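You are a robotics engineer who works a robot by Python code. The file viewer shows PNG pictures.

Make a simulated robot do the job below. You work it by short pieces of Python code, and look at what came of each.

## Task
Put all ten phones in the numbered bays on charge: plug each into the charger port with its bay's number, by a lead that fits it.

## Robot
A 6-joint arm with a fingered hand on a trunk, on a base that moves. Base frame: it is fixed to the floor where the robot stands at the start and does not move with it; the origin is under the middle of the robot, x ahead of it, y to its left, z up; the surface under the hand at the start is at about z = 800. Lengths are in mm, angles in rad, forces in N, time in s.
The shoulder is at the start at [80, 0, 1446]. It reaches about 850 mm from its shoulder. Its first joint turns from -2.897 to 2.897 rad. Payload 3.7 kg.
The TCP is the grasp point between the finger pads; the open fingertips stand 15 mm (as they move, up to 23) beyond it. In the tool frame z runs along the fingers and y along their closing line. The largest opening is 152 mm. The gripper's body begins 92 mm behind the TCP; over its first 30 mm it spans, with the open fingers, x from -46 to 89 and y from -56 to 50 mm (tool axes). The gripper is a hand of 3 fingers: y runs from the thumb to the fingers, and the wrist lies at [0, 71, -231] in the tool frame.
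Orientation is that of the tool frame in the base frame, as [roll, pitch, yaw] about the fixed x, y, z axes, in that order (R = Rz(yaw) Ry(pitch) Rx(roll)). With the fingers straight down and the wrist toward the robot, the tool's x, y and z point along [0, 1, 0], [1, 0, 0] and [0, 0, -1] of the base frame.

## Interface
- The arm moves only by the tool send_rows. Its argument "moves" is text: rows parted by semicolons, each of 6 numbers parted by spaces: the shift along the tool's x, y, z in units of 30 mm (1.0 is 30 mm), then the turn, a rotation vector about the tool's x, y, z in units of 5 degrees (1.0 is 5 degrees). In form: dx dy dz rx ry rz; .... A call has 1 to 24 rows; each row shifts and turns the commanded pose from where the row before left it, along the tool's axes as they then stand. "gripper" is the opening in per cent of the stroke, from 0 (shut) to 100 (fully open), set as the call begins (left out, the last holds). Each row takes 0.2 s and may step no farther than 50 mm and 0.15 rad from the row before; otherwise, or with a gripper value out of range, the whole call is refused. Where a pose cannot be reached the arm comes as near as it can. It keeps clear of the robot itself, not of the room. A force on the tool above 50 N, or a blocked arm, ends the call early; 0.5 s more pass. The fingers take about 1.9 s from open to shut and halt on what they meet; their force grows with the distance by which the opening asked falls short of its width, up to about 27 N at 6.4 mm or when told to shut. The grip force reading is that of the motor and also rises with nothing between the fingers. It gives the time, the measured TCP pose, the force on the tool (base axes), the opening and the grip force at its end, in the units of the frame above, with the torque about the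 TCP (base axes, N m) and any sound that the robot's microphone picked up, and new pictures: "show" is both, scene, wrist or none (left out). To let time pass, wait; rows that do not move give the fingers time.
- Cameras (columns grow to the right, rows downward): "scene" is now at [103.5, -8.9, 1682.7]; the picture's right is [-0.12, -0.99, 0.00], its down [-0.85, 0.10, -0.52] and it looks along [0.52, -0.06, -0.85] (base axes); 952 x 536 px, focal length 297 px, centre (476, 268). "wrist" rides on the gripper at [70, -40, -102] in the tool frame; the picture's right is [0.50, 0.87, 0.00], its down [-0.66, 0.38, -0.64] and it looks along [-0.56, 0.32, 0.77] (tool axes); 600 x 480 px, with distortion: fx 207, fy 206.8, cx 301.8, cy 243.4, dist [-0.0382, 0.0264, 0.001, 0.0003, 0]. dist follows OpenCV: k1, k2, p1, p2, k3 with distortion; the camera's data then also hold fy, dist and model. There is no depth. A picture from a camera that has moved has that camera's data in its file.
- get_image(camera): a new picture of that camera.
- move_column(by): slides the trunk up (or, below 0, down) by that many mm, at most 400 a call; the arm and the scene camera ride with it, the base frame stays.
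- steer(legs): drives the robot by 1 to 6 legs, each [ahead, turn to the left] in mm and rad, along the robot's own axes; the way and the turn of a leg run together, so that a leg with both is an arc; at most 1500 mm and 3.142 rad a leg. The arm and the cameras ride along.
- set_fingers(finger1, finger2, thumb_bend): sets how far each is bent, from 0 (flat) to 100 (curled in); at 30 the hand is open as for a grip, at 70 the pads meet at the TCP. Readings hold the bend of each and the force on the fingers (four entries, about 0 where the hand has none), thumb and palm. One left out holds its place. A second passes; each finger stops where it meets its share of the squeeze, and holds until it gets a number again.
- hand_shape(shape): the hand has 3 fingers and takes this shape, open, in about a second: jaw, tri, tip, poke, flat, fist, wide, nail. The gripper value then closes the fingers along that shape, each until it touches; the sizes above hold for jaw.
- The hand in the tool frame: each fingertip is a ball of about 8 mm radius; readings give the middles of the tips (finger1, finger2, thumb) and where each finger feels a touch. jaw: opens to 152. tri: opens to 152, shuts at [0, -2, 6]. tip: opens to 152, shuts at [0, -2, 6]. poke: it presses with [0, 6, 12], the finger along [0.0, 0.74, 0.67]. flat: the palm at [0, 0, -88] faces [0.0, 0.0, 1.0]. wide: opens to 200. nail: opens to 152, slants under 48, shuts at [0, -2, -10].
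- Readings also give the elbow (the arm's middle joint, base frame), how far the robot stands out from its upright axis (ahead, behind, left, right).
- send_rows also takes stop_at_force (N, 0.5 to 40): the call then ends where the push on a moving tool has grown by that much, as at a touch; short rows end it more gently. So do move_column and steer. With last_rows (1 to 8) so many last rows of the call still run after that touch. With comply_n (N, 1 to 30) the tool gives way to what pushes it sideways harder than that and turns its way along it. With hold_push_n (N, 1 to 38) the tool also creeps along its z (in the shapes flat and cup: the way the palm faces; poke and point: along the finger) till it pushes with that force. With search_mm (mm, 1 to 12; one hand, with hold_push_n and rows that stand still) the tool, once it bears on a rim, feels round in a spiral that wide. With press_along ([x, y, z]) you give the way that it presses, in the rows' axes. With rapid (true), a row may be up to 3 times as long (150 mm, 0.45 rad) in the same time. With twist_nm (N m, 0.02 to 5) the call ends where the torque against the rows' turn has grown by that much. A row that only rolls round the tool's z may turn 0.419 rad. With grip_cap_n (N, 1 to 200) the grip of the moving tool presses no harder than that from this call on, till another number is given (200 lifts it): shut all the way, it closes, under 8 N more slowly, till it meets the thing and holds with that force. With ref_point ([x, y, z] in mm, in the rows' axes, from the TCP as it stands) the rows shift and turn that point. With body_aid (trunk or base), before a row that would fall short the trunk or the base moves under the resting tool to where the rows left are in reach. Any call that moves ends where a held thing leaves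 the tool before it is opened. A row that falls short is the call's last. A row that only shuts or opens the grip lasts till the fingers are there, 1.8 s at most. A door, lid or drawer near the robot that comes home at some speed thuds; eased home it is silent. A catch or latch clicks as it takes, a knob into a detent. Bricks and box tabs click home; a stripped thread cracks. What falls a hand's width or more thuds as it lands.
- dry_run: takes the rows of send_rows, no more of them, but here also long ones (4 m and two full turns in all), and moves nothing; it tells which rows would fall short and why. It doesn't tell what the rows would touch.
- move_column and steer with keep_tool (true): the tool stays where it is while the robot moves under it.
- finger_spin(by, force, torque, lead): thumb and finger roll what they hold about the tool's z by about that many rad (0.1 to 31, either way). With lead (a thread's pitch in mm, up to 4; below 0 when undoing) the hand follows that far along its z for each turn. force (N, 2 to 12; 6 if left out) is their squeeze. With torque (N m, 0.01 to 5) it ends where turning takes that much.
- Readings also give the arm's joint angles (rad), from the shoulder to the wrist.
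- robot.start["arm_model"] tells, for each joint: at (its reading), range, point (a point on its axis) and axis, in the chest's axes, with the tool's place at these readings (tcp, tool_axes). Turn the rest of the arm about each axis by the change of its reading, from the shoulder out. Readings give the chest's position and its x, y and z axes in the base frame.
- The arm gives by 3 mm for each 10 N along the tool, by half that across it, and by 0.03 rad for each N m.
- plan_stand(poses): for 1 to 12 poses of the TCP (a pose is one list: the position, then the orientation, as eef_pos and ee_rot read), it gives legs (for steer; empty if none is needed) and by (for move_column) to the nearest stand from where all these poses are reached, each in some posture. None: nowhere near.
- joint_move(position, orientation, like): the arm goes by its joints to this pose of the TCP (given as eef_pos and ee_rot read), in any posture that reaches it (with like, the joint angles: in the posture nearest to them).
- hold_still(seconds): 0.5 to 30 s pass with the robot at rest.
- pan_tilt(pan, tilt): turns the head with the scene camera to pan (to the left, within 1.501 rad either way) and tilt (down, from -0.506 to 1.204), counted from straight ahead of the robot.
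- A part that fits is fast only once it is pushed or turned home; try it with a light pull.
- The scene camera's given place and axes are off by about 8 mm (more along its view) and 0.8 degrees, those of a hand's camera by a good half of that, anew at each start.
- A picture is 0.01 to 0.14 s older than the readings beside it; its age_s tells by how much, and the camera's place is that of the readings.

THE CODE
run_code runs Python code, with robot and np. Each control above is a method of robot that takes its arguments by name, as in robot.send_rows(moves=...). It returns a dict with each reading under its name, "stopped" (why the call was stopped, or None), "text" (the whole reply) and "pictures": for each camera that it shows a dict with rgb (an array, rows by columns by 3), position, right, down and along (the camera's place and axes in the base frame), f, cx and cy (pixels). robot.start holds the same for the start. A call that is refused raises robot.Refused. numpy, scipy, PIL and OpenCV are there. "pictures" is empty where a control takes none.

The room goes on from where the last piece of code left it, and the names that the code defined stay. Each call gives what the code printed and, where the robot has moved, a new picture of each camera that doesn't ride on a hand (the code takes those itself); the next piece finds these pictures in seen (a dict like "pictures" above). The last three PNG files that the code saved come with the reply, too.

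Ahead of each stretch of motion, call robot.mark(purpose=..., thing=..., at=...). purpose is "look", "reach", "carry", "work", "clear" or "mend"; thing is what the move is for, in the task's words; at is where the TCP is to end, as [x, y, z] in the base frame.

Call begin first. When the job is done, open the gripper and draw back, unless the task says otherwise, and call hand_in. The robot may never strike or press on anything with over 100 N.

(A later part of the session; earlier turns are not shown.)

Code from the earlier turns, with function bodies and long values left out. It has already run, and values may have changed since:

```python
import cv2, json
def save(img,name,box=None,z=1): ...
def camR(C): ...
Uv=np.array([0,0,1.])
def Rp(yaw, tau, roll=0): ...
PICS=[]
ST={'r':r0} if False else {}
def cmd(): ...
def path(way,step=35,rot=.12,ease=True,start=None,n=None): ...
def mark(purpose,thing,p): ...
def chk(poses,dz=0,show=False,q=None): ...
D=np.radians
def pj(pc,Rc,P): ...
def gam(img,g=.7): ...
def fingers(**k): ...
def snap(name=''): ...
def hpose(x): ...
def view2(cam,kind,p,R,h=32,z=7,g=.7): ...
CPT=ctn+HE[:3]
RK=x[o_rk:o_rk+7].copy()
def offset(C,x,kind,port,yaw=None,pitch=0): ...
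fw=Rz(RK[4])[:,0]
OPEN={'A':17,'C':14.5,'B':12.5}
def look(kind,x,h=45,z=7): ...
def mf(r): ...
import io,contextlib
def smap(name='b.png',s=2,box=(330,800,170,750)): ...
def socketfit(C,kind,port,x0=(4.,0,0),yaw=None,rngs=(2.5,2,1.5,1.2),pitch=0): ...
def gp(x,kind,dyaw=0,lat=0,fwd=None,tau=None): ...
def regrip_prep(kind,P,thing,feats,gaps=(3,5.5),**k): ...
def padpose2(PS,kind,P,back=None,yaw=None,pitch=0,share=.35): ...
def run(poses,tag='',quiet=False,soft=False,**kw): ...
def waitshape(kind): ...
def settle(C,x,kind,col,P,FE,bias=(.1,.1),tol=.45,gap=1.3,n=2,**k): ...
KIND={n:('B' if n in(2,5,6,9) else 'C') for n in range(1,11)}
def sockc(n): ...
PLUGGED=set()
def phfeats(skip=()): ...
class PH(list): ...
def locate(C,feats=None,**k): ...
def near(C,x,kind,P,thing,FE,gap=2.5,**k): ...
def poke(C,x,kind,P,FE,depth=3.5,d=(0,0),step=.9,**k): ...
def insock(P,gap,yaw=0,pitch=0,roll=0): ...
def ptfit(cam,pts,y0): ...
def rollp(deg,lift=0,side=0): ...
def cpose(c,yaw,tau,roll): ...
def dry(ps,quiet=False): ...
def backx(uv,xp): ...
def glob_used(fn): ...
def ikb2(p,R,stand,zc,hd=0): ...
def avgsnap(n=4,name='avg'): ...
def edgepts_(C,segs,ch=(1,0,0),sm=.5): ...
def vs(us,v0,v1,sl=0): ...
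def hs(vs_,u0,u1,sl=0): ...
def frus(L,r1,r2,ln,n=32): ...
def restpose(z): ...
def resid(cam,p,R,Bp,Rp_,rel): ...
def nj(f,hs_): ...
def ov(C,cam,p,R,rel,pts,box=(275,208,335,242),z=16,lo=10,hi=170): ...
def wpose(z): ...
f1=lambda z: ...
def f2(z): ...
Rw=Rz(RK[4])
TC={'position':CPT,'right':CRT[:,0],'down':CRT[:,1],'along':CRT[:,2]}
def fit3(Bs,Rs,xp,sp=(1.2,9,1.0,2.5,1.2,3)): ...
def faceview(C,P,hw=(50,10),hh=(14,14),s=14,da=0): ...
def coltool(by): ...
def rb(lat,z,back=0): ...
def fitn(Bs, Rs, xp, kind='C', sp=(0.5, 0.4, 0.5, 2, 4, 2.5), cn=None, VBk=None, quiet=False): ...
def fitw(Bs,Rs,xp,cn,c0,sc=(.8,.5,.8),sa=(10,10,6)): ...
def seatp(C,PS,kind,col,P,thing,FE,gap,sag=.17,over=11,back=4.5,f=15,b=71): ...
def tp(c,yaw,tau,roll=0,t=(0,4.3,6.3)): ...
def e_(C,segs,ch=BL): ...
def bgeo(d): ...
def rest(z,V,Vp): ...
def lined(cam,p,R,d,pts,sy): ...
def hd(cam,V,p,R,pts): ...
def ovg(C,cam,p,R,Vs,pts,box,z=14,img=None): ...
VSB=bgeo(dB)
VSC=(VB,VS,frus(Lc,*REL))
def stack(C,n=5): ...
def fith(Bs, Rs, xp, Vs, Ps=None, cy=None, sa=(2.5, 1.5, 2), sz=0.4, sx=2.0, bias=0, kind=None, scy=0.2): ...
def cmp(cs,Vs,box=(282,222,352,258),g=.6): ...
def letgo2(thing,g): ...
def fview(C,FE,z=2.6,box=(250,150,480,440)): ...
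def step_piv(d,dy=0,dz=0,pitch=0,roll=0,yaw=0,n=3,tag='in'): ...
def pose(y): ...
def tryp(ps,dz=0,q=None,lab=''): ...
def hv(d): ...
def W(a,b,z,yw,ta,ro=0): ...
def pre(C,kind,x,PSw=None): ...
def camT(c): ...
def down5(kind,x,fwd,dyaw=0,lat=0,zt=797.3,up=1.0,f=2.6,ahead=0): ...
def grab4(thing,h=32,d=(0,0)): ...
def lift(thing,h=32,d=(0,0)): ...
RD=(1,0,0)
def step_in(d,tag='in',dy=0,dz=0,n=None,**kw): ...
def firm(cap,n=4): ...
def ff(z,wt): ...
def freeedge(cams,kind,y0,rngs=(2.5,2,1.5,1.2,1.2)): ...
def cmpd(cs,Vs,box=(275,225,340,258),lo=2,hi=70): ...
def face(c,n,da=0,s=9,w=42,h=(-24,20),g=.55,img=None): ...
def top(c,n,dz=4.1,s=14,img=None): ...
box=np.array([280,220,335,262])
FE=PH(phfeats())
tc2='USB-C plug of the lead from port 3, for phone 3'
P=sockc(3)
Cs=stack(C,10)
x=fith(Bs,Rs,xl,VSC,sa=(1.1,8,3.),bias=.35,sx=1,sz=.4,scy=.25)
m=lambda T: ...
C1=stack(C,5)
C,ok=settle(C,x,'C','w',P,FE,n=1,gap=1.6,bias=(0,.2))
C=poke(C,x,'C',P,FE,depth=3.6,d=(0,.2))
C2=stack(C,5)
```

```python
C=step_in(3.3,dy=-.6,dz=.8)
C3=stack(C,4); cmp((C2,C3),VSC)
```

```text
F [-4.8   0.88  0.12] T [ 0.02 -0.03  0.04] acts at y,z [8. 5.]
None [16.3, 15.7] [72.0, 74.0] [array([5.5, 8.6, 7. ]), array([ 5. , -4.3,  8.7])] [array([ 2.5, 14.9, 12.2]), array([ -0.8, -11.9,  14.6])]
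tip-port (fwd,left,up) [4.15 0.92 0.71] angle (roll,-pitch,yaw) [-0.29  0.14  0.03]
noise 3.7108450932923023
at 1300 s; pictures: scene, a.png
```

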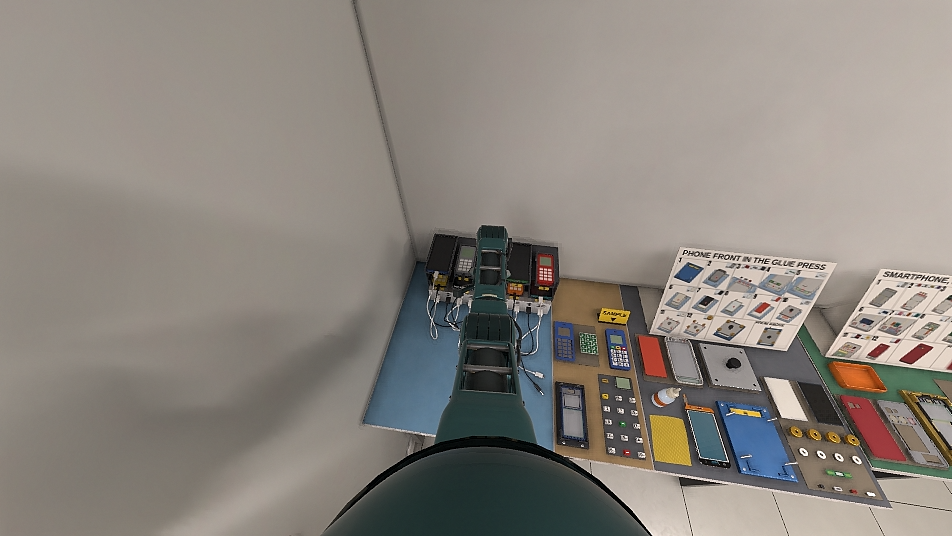

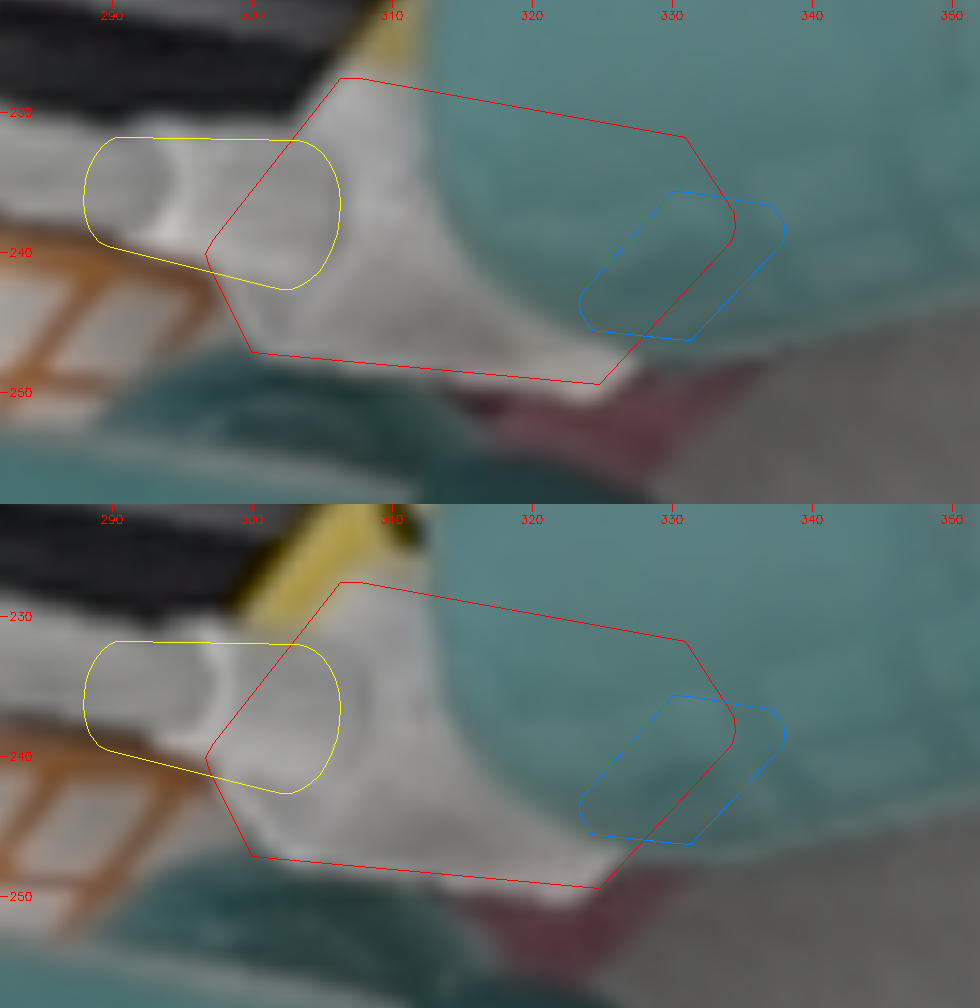

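```python
C3=stack(C,10)
Bs=np.r_[e_(C3,vs([308.5,310],222,229),(0,0,1)),e_(C3,hs([228,229.5],301,309),(0,0,1)),e_(C3,vs([304,307,310,313,316,319,322],253,245),(0,1,0)),e_(C3,hs([248],330,323),(0,1,0))]
Rs=np.r_[e_(C3,vs([296],227,233),RD),e_(C3,vs([300,302],227,234),(0,0,1)),e_(C3,vs([293,295,297],244,238),(0,0,1))]
xs=fith(Bs,Rs,x,VSC,sa=(6,5,8),bias=.35,sx=2,sz=.8,cy=np.array([5.3,2.0,7.8]),scy=.5)
save(ovg(C3,TC,*hpose(xs),VSC,np.r_[Bs,Rs],box,z=18),'a.png'); offset(C,xs,'C',P)
p_,R_=hpose(xs); Tt=C['T']; print('rear',(Rw.T@(Tt[0]+Tt[1]@(p_-R_[:,0]*21.9)-P)).round(1))
```

```text
noise 4.309826536367423
[17.78 -0.56  8.06 -9.74 -1.29 -5.09  0.42] tip [23.98 -1.63  7.92] [0.83 0.61 0.68] was [25.34 -0.36  8.64] [-0.5  0.8  0.1 -0.  -0.1  0.2  0.  -0.1  0.1 -0.2  0.2 -0.1 -0.1  1.1 -0.8  0.3 -0.  -0.2] [ 0.6  0.9 -1.  -1.2 -0.9 -0.7  0.4]
tip-port (fwd,left,up) [ 2.82 -0.42  0.08] angle (roll,-pitch,yaw) [-5.64  4.91 -6.73]
rear [-25.1   3.    2.3]
at 1300 s; pictures: a.png
```

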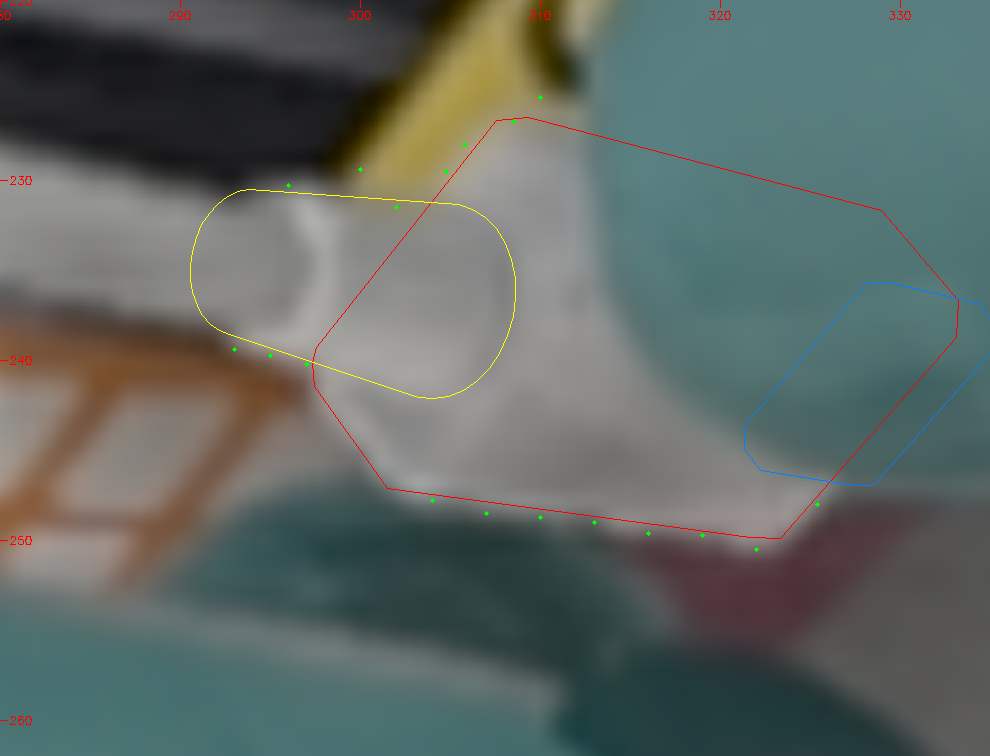

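```python
x=xs.copy()
C=step_piv(1.2,pitch=-4,roll=3,yaw=6,n=4)
C4=stack(C,5); cmp((C3,C4),VSC)
```

```text
F [-5.56  1.64  0.59] T [-0.03 -0.02  0.02] acts at y,z [4. 3.]
None [17.3, 16.0] [72.0, 74.0] [array([5.8, 8. , 8.6]), array([ 2.8, -3.3,  8.3])] [array([ 1.1, 14.3, 12.9]), array([ -0.7, -10.8,  15.4])]
tip-port (fwd,left,up) [ 3.78 -0.65 -0.03] angle (roll,-pitch,yaw) [-2.6   0.49 -0.66]
noise 1.4864069704086675
at 1301 s; pictures: scene, a.png
```

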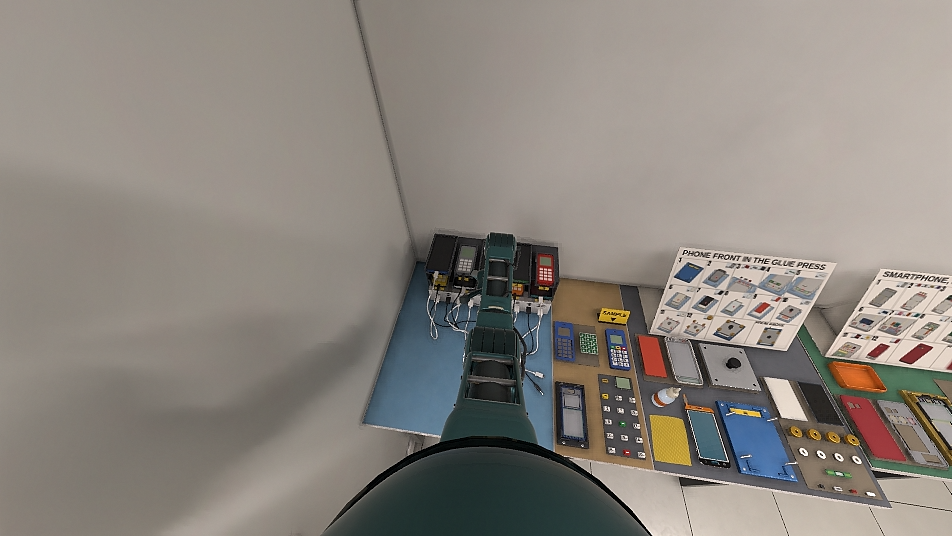

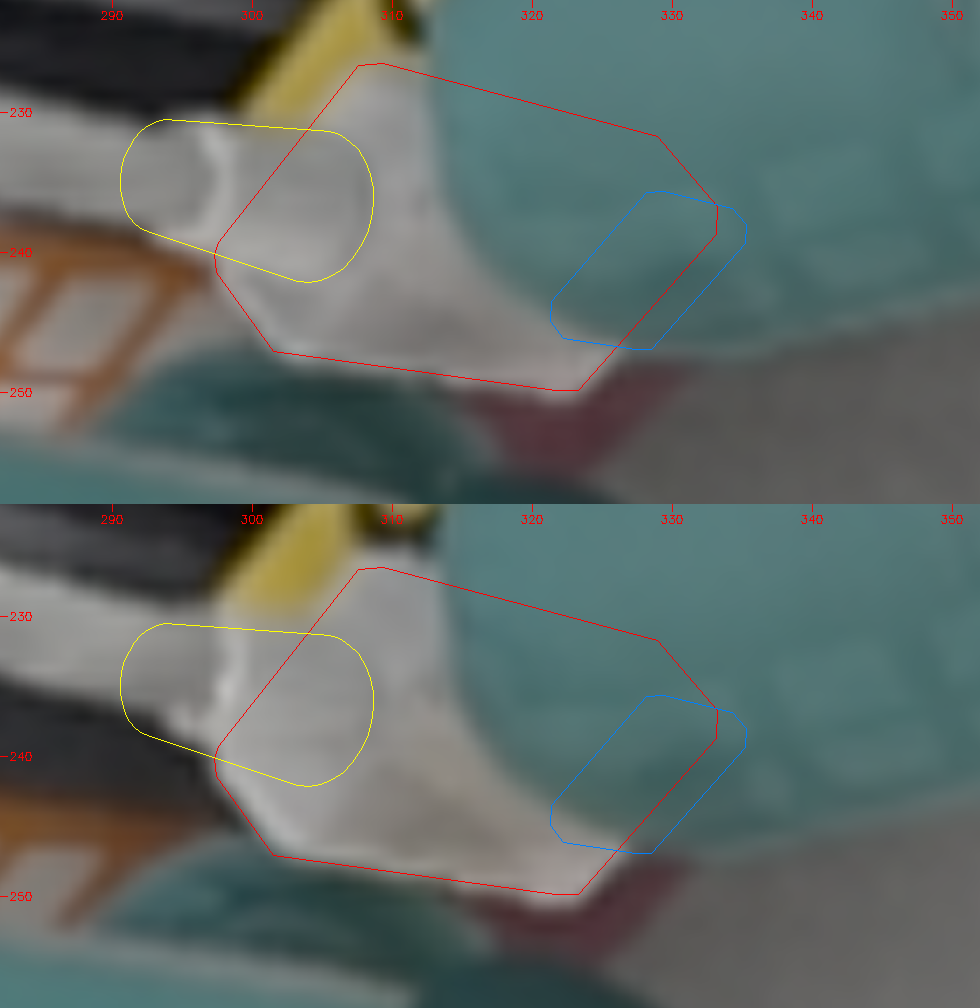

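```python
p,R=cmd(); print(chk([(p+[-16,0,29],R)])[:2])
C,y,PS=regrip_prep('C',P,tc2,FE,gaps=(2,3.5))
```

```text
(np.float64(0.075), np.float64(0.0))
let go t 1304.6 stop None p [714.25 423.42 995.5 ] err [-1.59 -0.45 -2.21] rerr [ 0.11 -0.36  0.04] F [ 0.74 -0.19 -0.6 ] ff [0.1, 0.0, 0.0, 0.1, 0.0, 0.1] zc 1476.2
fingers None [67.0, 67.0, 99.0] [(17.0, 1.7), (16.8, 2.5), (-27.6, -38.7)] [0.0, 0.1, 0.1, 0.1, 0.0, 0.1]
[63.0, 63.0, 100.0] [(22.5, 7.5), (22.1, 5.5), (-30.1, -39.7)]
locate2 [ 0.05  0.17 -0.54  0.14  0.05  0.04] sd [0.15 0.1  0.13] med 0.4 [('L2', 29), ('L3', 18), ('L7', 25), ('L8', 25), ('L9', 10), ('D3', 20), ('D4', 36), ('D5', 25), ('D6', 15), ('D8', 14), ('D9', 11)]
[(np.float64(74.5), [3.5, 1.6, 5.6, -0.2, 0.1, 1.0]), (np.float64(74.5), [3.5, 1.7, 5.7, -0.2, 0.1, 1.0]), (np.float64(71.3), [4.5, -0.8, -1.1, -0.1, 0.1, 1.5])]
at 1306 s; pictures: scene, a.png
```

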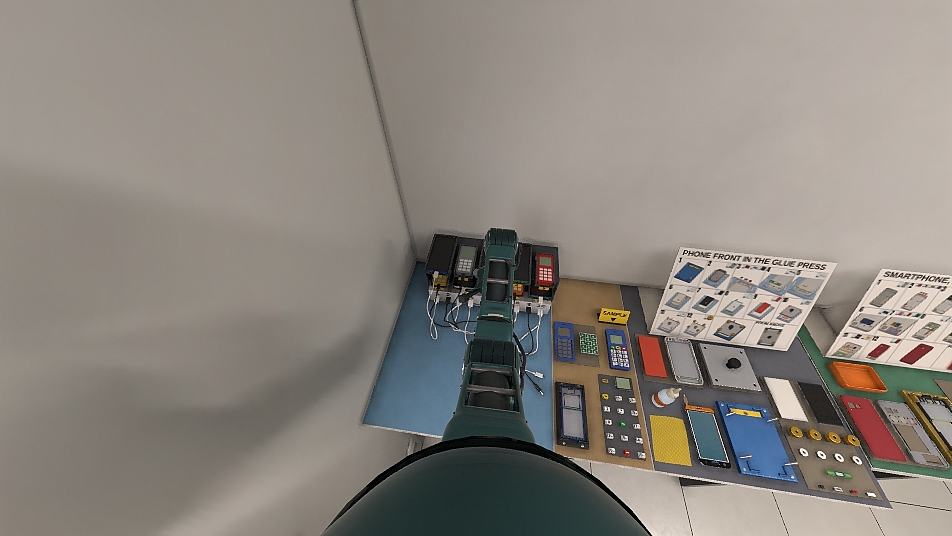

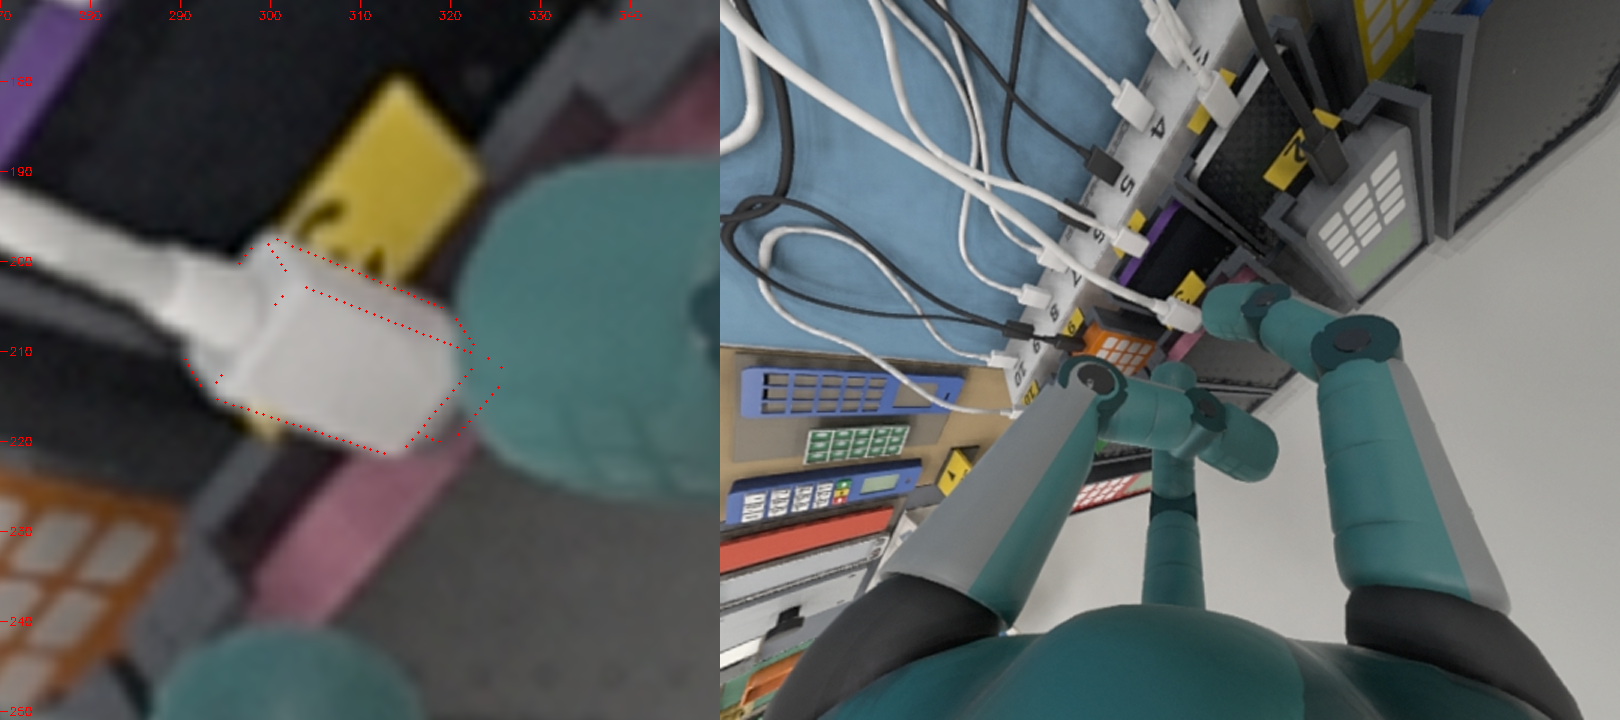

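```python
G=padpose2(PS,'C',P); print(chk([(G[0]+[0,0,12],G[1]),G,(G[0]+[15,0,3],G[1])])[:2])
C,o,ok=seatp(C,PS,'C','w',P,tc2,FE,3.6,b=72); print(ok)
```

```text
(np.float64(0.101), np.float64(0.0))
to pads t 1307.7 stop None p [718.58 426.89 977.5 ] err [ 0.96 -0.98 -0.03] rerr [ 0.11 -0.   -0.13] F [ 0.08 -0.06 -0.1 ] ff [0.0, 0.0, 0.0, 0.0, 0.1, 0.0] zc 1476.2
locate2 [ 0.62 -0.13  0.3   0.04  0.16  0.09] sd [0.16 0.08 0.13] med 0.33 [('L2', 29), ('L3', 9), ('S5', 6), ('L7', 24), ('L8', 22), ('D3', 36), ('D4', 36), ('D5', 34), ('D6', 23), ('D8', 5)]
landing [ 0.91 -0.22  0.81] [0.0, 0.0]
fingers None [67.0, 66.0, 100.0] [(13.7, 7.8), (13.8, 8.2), (-30.0, -41.0)] [8.0, 8.6, 0.0, 0.0, 0.0, 0.0]
[array([ 9.3,  5.9, -4.9]), array([10.7, -5.9, -4.6])] [-0.33 -0.06  0.14]
locate2 [ 0.39 -0.21  0.35  0.06  0.14  0.07] sd [0.15 0.08 0.12] med 0.34 [('L2', 29), ('S5', 5), ('L7', 24), ('L8', 21), ('L9', 9), ('D3', 36), ('D4', 37), ('D5', 35), ('D6', 23), ('D8', 10)]
grip [-19.91  -0.88  -2.95]
{'heard': 'snap'}
push t 1310.6 stop None p [724.4  428.21 982.3 ] err [-8.34  0.12 -1.27] rerr [-0.08  0.3  -0.09] F [-11.84  -1.09   1.8 ] ff [11.6, 12.9, 0.1, 0.1, 0.0, 0.0] zc 1476.6
heard snap [-11.84  -1.09   1.8 ] [array([10.3,  5.9, -4.6]), array([ 9.8, -6.8, -3.9])]
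grip now [-12.91  -0.57   2.29] moved [7.   0.31 5.25]
pull t 1311.7 stop None p [721.49 427.55 982.5 ] err [ 2.13 -0.13 -0.19] rerr [ 0.09 -0.45  0.02] F [ 3.19  0.69 -0.7 ] ff [6.9, 6.8, 0.0, 0.0, 0.0, 0.0] zc 1476.0
pull force [ 2.86  0.12 -0.66] None
True
at 1312 s; pictures: scene, a.png
```

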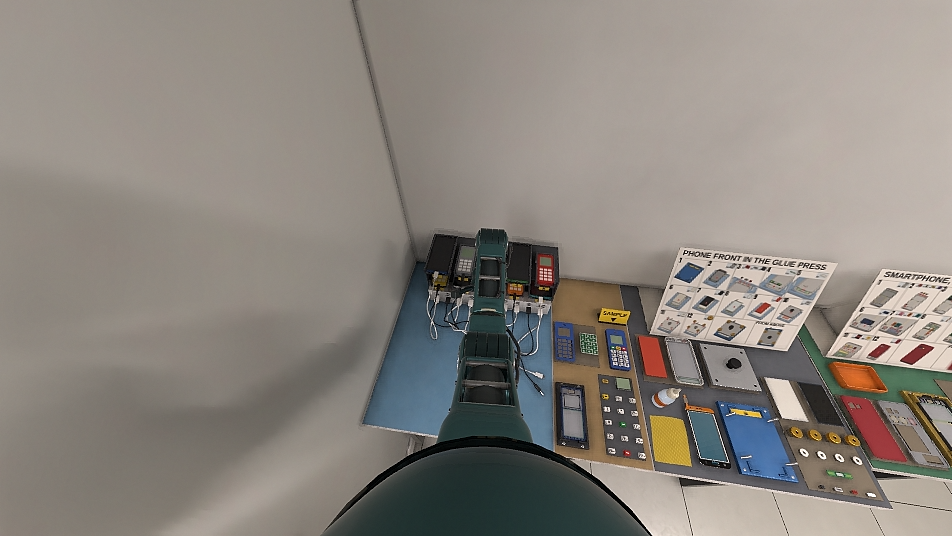

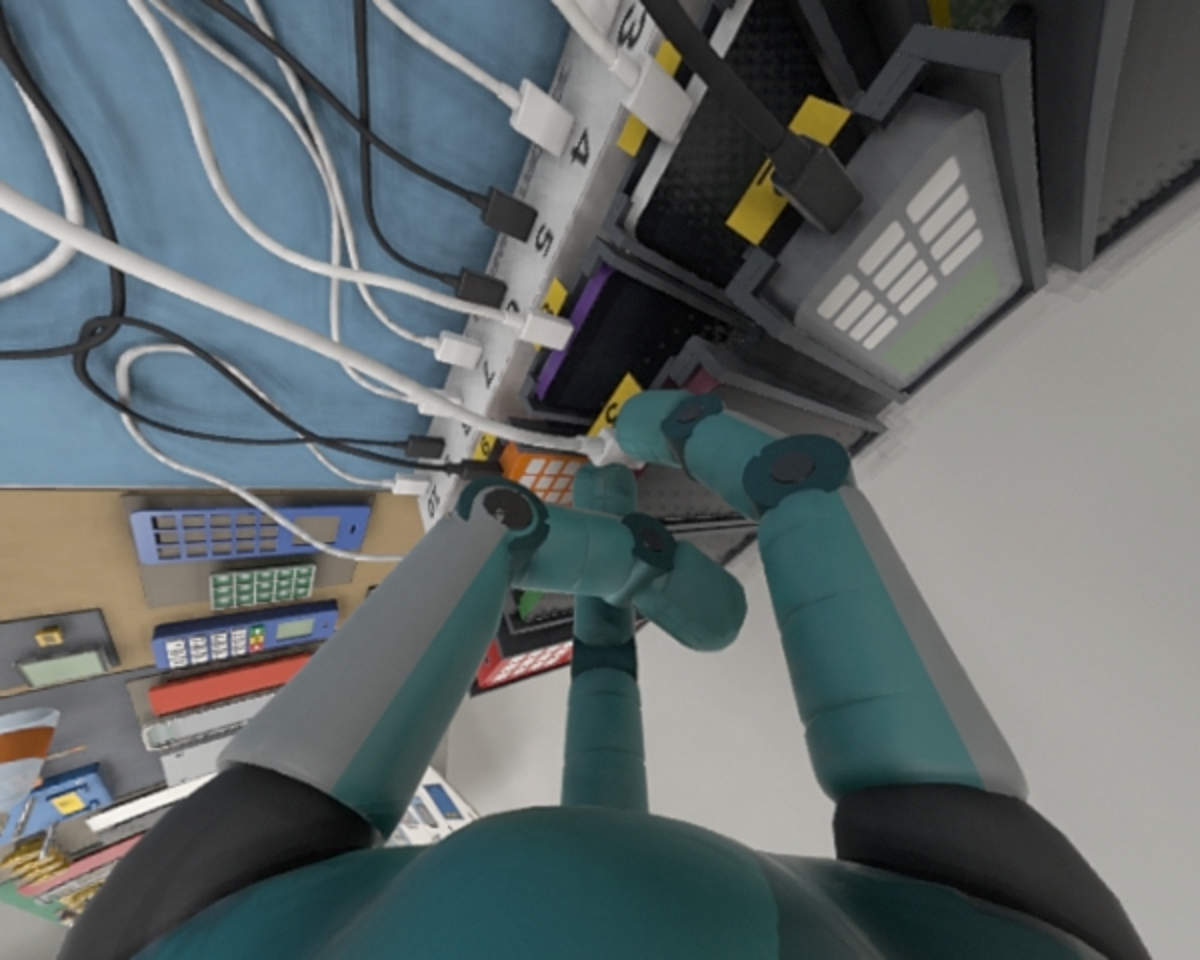

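```python
PLUGGED.add(3); FE=PH(phfeats())
p,R=cmd(); R2=Rp(RK[4],D(46)); ps=path([(p-fw*3+Uv*12,R),(p-fw*16+Uv*30,R2)],step=12,ease=False); print(chk(ps)[:2])
if dry(ps):
    mark('clear',tc2,ps[-1][0]); r=fingers(finger1=62.7,finger2=62.7); run(ps,'clear')
    C=snap('after3'); locate(C,FE); Ca3=stack(C,10); Ca3['cam']=dict(C['cam']); Ca3['cam']['rgb']=Ca3['rgb']
    y1,PS1=socketfit(Ca3,'C',P,(0.5,0,0),rngs=(2.5,1.8,1.2)); y2,PS2=socketfit(Ca3,'B',sockc(2),(1.3,0,0),rngs=(2.5,1.8,1.2))
    save(np.hstack([view2(Ca3['cam'],'C',*PS1,h=40,z=9),view2(Ca3['cam'],'B',*PS2,h=40,z=9)]),'a.png'); save(gam(C['rgb'],.8),'b.png',z=2)
```

```text
(np.float64(0.087), np.float64(0.0))
dry: ok
fingers None [62.0, 62.0, 100.0] [(24.1, 7.0), (23.0, 7.3), (-28.9, -41.9)] [0.1, 0.1, 0.0, 0.0, 0.0, 0.1]
clear t 1313.9 stop None p [ 701.54  428.56 1012.1 ] err [-1.82  0.72 -0.59] rerr [-0.29 -0.27 -0.07] F [ 0.23  0.46 -0.6 ] ff [0.0, 0.1, 0.0, 0.1, 0.1, 0.1] zc 1475.3
locate2 [-0.38 -0.49  0.81  0.02  0.05  0.09] sd [0.17 0.1  0.12] med 0.38 [('L2', 31), ('L3', 23), ('L4', 8), ('L7', 15), ('L8', 22), ('L9', 28), ('D4', 37), ('D5', 47), ('D6', 34), ('D7', 19), ('D8', 21), ('D9', 12), ('D10', 6)]
noise 1.0991254685374423
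in socket: gap,yaw,pitch,dy,dz,roll [ 0.42  0.24  0.44 -0.07  0.09 -2.08] rms 0.39 104
in socket: gap,yaw,pitch,dy,dz,roll [1.77 1.89 2.32 0.11 0.06 7.84] rms 0.32 102
at 1314 s; pictures: scene, a.png, b.png
```

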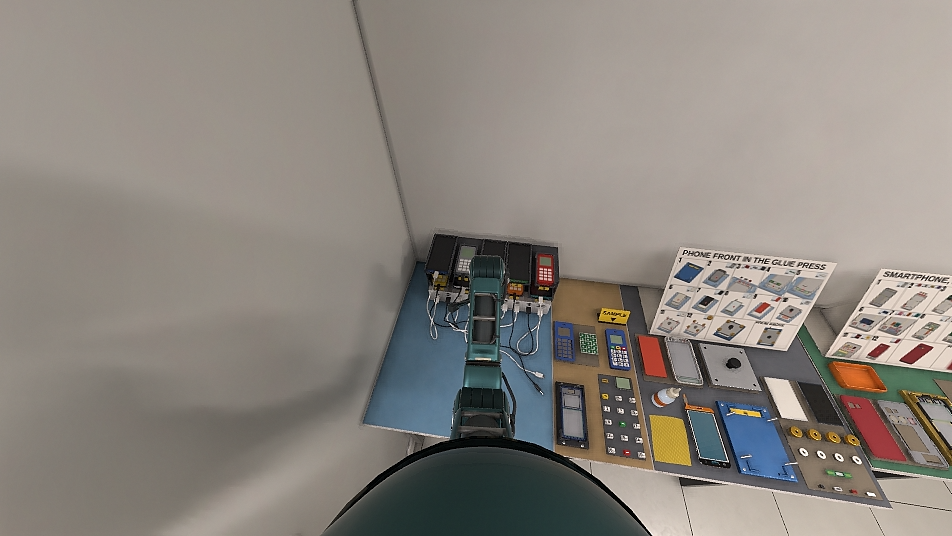

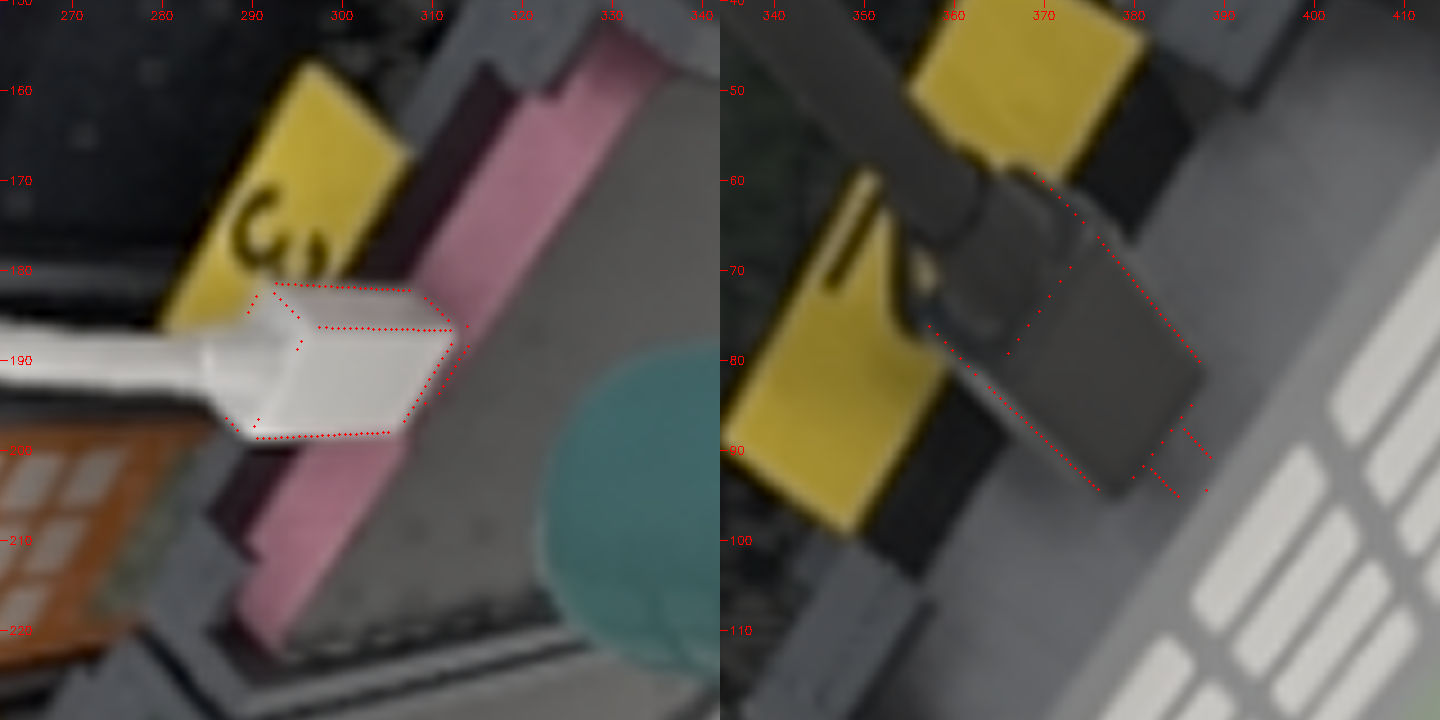

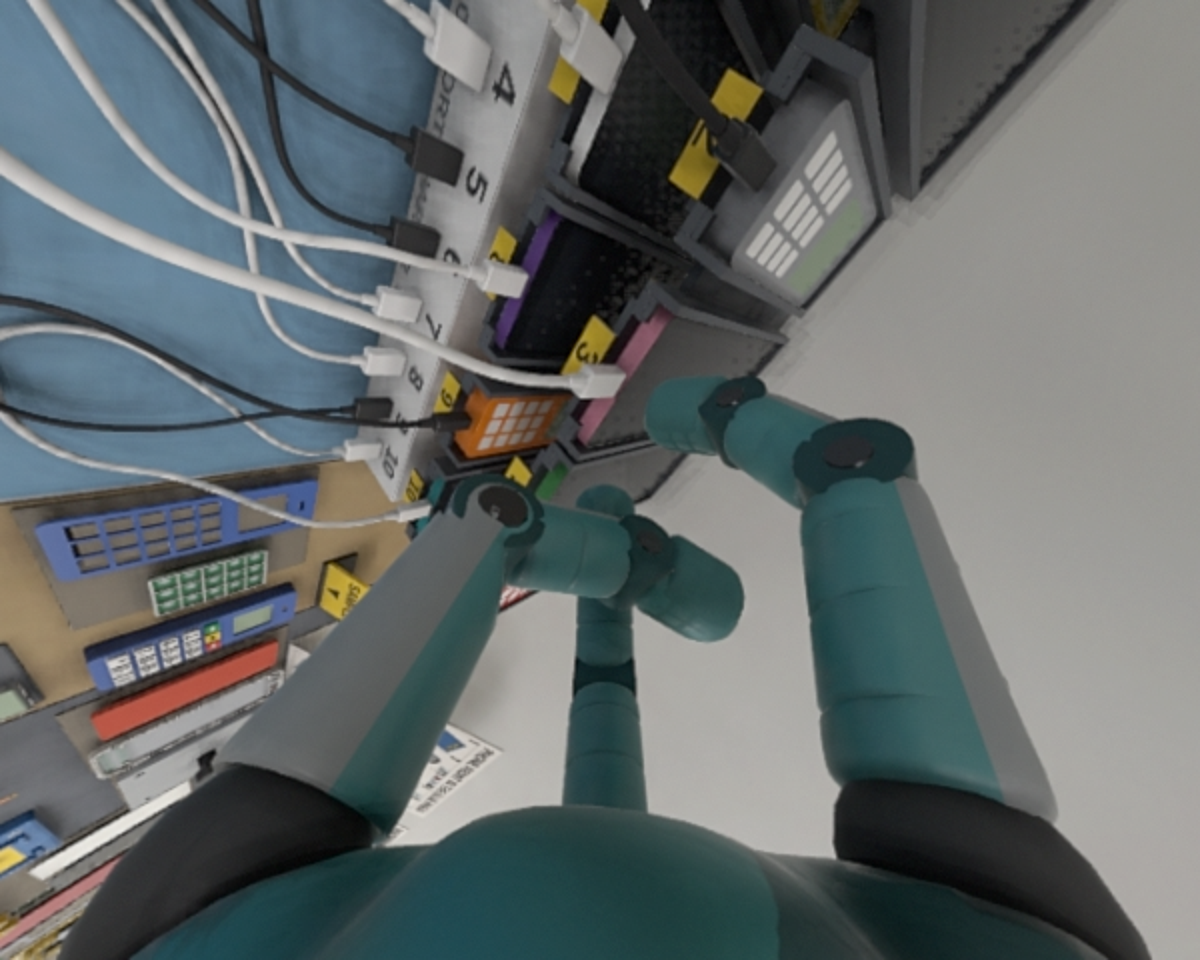

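```python
cand=[(i,c) for i,c in enumerate(PICS) if i>797 and c.get('cam') is not None and c.get('T') is not None and c['T'][0][0]>690 and c['T'][0][1]>560]
ims=[]
for i,c in cand:
    cam=c['cam']; uv=pj(cam['position'],camR(cam),np.array([sockc(2)-fw*10]))[0]; bx=np.r_[uv-[22,18],uv+[22,18]].round().astype(int)
    im=ovg(c,cam,*insock(sockc(2),1.3,0,0,5),VSB[:1],[],bx,z=8,img=gam(c['rgb'],.5)); cv2.putText(im,'%d %s'%(i,c['name']),(5,280),0,.5,(0,255,0)); ims.append(im[:288,:352])
while len(ims)%4: ims.append(ims[0]*0)
save(np.vstack([np.hstack(ims[i:i+4]) for i in range(0,len(ims),4)]),'a.png')
```

```text
at 1314 s; pictures: a.png
```

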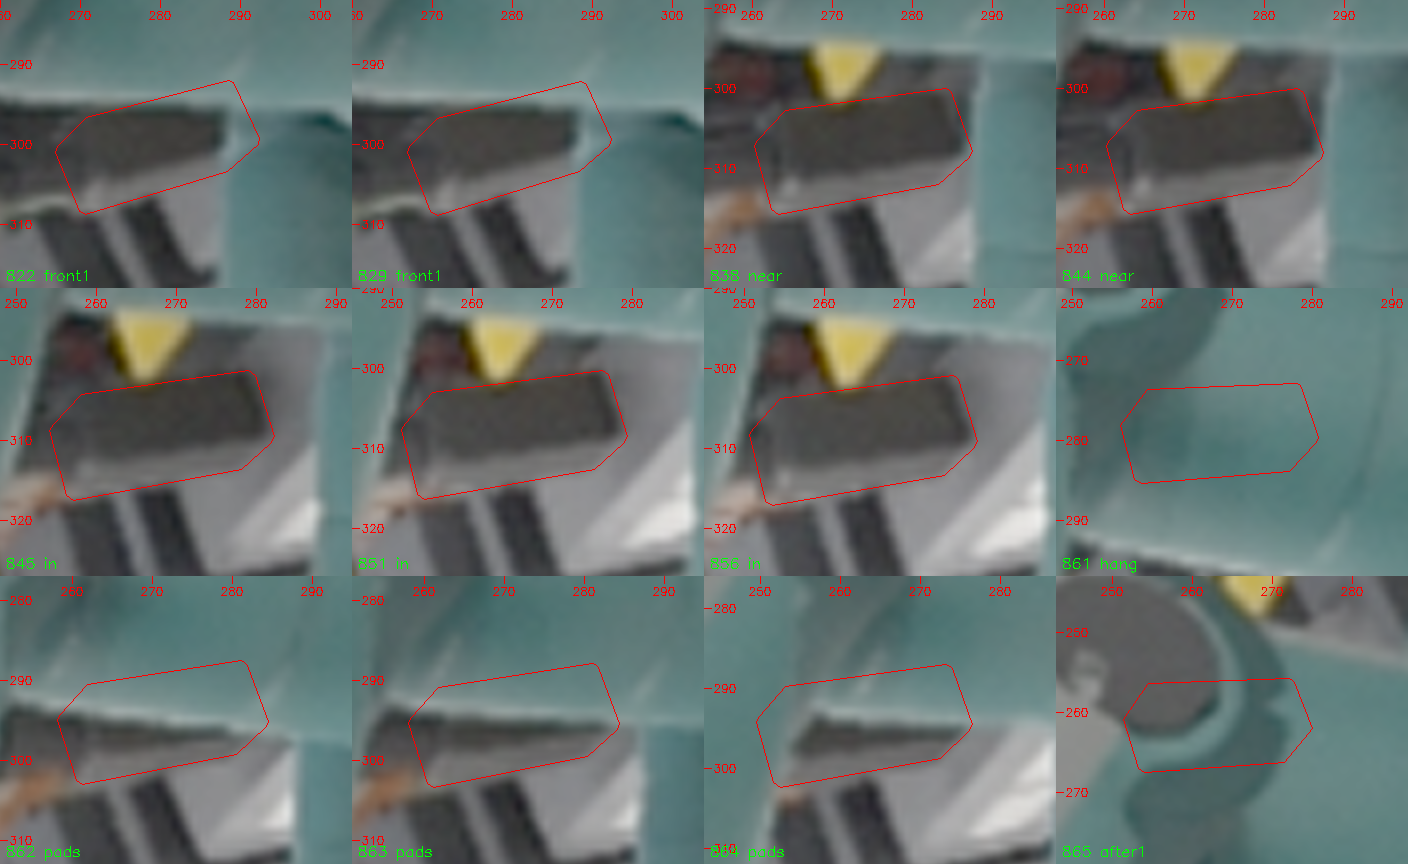

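```python
def gapfit(c,n,g0=1.5):
    with contextlib.redirect_stdout(io.StringIO()):
        y,PS_=socketfit(c,KIND[n],sockc(n),(g0,0,0),rngs=(2.,1.5,1.2))
    return y
idx=[i for i,c in enumerate(PICS) if i>=676 and c.get('cam') is not None and c.get('T') is not None and c['T'][0][0]>690]
for i in idx:
    c=PICS[i]; b=c['T'][0][1]; s='%d %s b=%d '%(i,c['name'],b)
    ns=[6] if 500<b and c['T'][0][2]>960 else ([9] if b<450 else [])
    if i in (838,844,845,851,856) or b<450: ns=ns+[2]
    for n in ns:
        try: y=gapfit(c,n); s+=' | %d: gap %.2f yaw %.1f pit %.1f'%(n,y[0],y[1],y[2])
        except Exception as e: s+=' | %d fail'%n
    print(s)
```

```text
676 in b=591 
680 after6 b=593 
710 front2 b=509  | 6: gap 0.73 yaw 1.0 pit 2.8
731 near b=510  | 6: gap 1.13 yaw 0.9 pit -2.7
740 in b=510  | 6: gap 1.23 yaw 1.1 pit -2.6
765 in b=510  | 6: gap 1.18 yaw 0.9 pit -2.3
776 in b=510  | 6: gap 1.19 yaw 1.0 pit -2.6
787 in b=510  | 6: gap 1.18 yaw 1.2 pit -5.1
796 in b=510  | 6: gap 1.11 yaw 1.1 pit -4.4
797 after2 b=510  | 6: gap 1.34 yaw 1.4 pit -5.1
822 front1 b=592  | 6: gap 1.71 yaw -1.6 pit -4.0
829 front1 b=592  | 6: gap 1.67 yaw -1.6 pit -4.1
838 near b=592  | 6: gap 1.35 yaw -1.4 pit -4.1 | 2: gap 2.58 yaw 1.8 pit 0.2
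844 near b=592  | 6: gap 1.43 yaw -1.7 pit -3.9 | 2: gap 2.70 yaw -3.4 pit -2.1
845 in b=591  | 6: gap 1.25 yaw -1.3 pit -3.4 | 2: gap 1.74 yaw 3.8 pit 1.9
851 in b=592  | 6: gap 1.30 yaw -1.2 pit -3.4 | 2: gap 1.91 yaw 3.8 pit 1.3
856 in b=591  | 6: gap 1.26 yaw -0.4 pit -3.5 | 2: gap 1.90 yaw 4.4 pit 1.4
861 hang b=591  | 6: gap 1.44 yaw -1.5 pit -5.8
862 pads b=590  | 6: gap 1.51 yaw -1.7 pit -3.5
863 pads b=590  | 6: gap 1.48 yaw -1.8 pit -3.1
864 pads b=592  | 6: gap 1.20 yaw -0.3 pit -2.0
865 after1 b=591  | 6: gap 1.47 yaw -1.7 pit -3.5
880 front3 b=430  | 9: gap 1.11 yaw -2.1 pit 3.3 | 2: gap 2.89 yaw 0.9 pit -0.9
897 near b=425  | 9: gap 1.29 yaw 1.0 pit 1.2 | 2: gap 1.60 yaw -1.4 pit 1.7
903 trim b=427  | 9: gap 2.10 yaw -2.8 pit 2.5 | 2: gap 1.94 yaw 0.1 pit 0.3
904 in b=427  | 9: gap 2.29 yaw -0.0 pit 0.5 | 2: gap 2.21 yaw -0.7 pit 0.4
910 in b=428  | 9: gap 1.25 yaw 0.7 pit 0.5 | 2: gap 1.45 yaw -0.8 pit 0.8
925 in b=425  | 9: gap 1.01 yaw 2.3 pit 2.5 | 2: gap 1.18 yaw -1.8 pit 1.3
931 hang b=423  | 9: gap 0.78 yaw 2.1 pit 2.7 | 2: gap 1.71 yaw 0.9 pit -1.3
932 pads b=427  | 9: gap 0.89 yaw -0.2 pit 1.9 | 2: gap 1.81 yaw -1.3 pit 2.3
933 pads b=427  | 9: gap 1.01 yaw -0.6 pit 1.5 | 2: gap 1.89 yaw -0.7 pit 1.7
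934 pads b=428  | 9: gap 0.85 yaw 2.1 pit 2.1 | 2: gap 3.71 yaw 2.1 pit -8.3
935 after3 b=427  | 9: gap 0.94 yaw 1.1 pit 2.0 | 2: gap 1.26 yaw 1.0 pit 3.8
at 1314 s; pictures: none, as the robot has not moved
```

```python
cam=Ca3['cam']
def ray(cam,uv):
    K=np.array([[207,0,301.8],[0,206.8,243.4],[0,0,1]]); d=cv2.undistortPoints(np.array([[uv]],float),K,np.array([-0.0382,0.0264,0.001,0.0003,0]))[0,0]; return camR(cam)@np.array([d[0],d[1],1])
for uv in [(370,522),(310,523),(250,503),(200,485),(100,462),(40,440),(0,415)]:
    d=ray(cam,np.array(uv)/2); t=(262-cam['position'][1])/d[1]; print(uv,(cam['position']+t*d).round(0))
xb=np.array([485,250,D(-135)]); G=gp(xb,'B',fwd=21.3); print(G[0],G[0]+G[1]@CPT)
S=smap()
```

```text
(370, 522) [708. 262. 906.]
(310, 523) [678. 262. 896.]
(250, 503) [657. 262. 874.]
(200, 485) [642. 262. 856.]
(100, 462) [613. 262. 832.]
(40, 440) [600. 262. 814.]
(0, 415) [593. 262. 796.]
[500.06 265.06 795.6 ] [607.24 279.88 858.68]
at 1314 s; pictures: b.png
```

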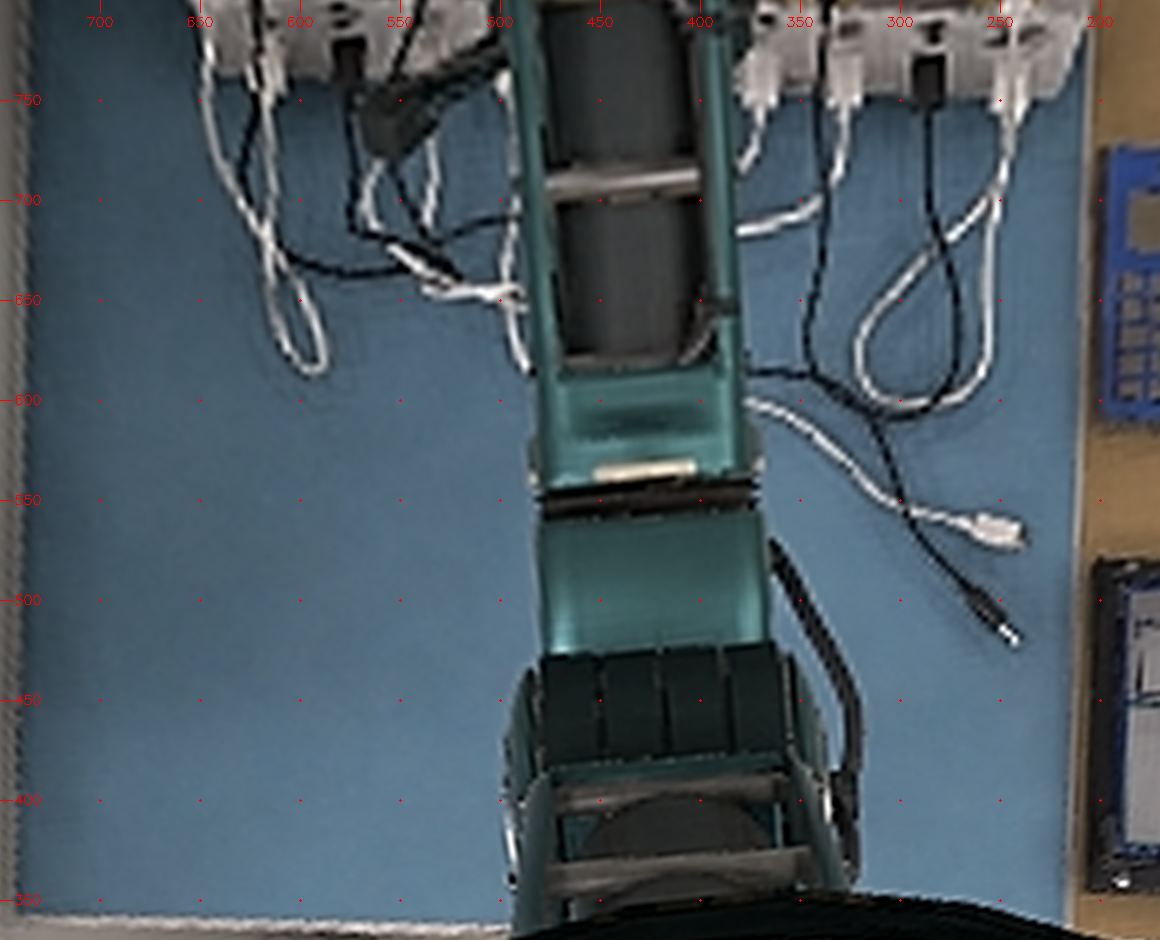

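```python
tb4='round plug of the lead from port 5, for phone 5'
xb=np.array([487,252,D(-133)]); G=gp(xb,'B',fwd=21.3); H=(G[0]+Uv*31,G[1])
ps=path([W(662,370,1004,-15,46),W(572,310,960,-65,40),W(508,274,882,-117,35),H],rot=.13,step=40); m,e,q=chk(ps); print(len(ps),m,e,q[-1].round(2))
if len(ps)<=24 and dry(ps):
    mark('reach',tb4,H[0]); r=run(ps,'hover',gripper=OPEN['B'],grip_cap_n=200)
    waitshape('B'); fingers(thumb_bend=100); kind='B'; col='k'
    xb=look('B',xb)
```

```text
20 0.155 0.0 [ 0.23  0.32  0.    0.97  0.09 -1.24  2.08]
dry: ok
hover t 1318.3 stop None p [503.65 267.69 825.7 ] err [ 2.12  0.11 -0.9 ] rerr [-0.44 -0.29  0.02] F [1.18 0.22 0.5 ] ff [0.1, 0.0, 0.0, 0.1, 0.0, 0.0] zc 1475.3
fingers None [71.0, 71.0, 95.0] [(18.2, -9.9), (17.7, -9.6), (-25.0, -33.1)] [0.1, 0.1, 0.1, 0.1, 0.0, 0.0]
plug [488.37 248.81] -133.0 shift [ 1.37 -3.19] 0.79 115 119
at 1319 s; pictures: scene, a.png
```

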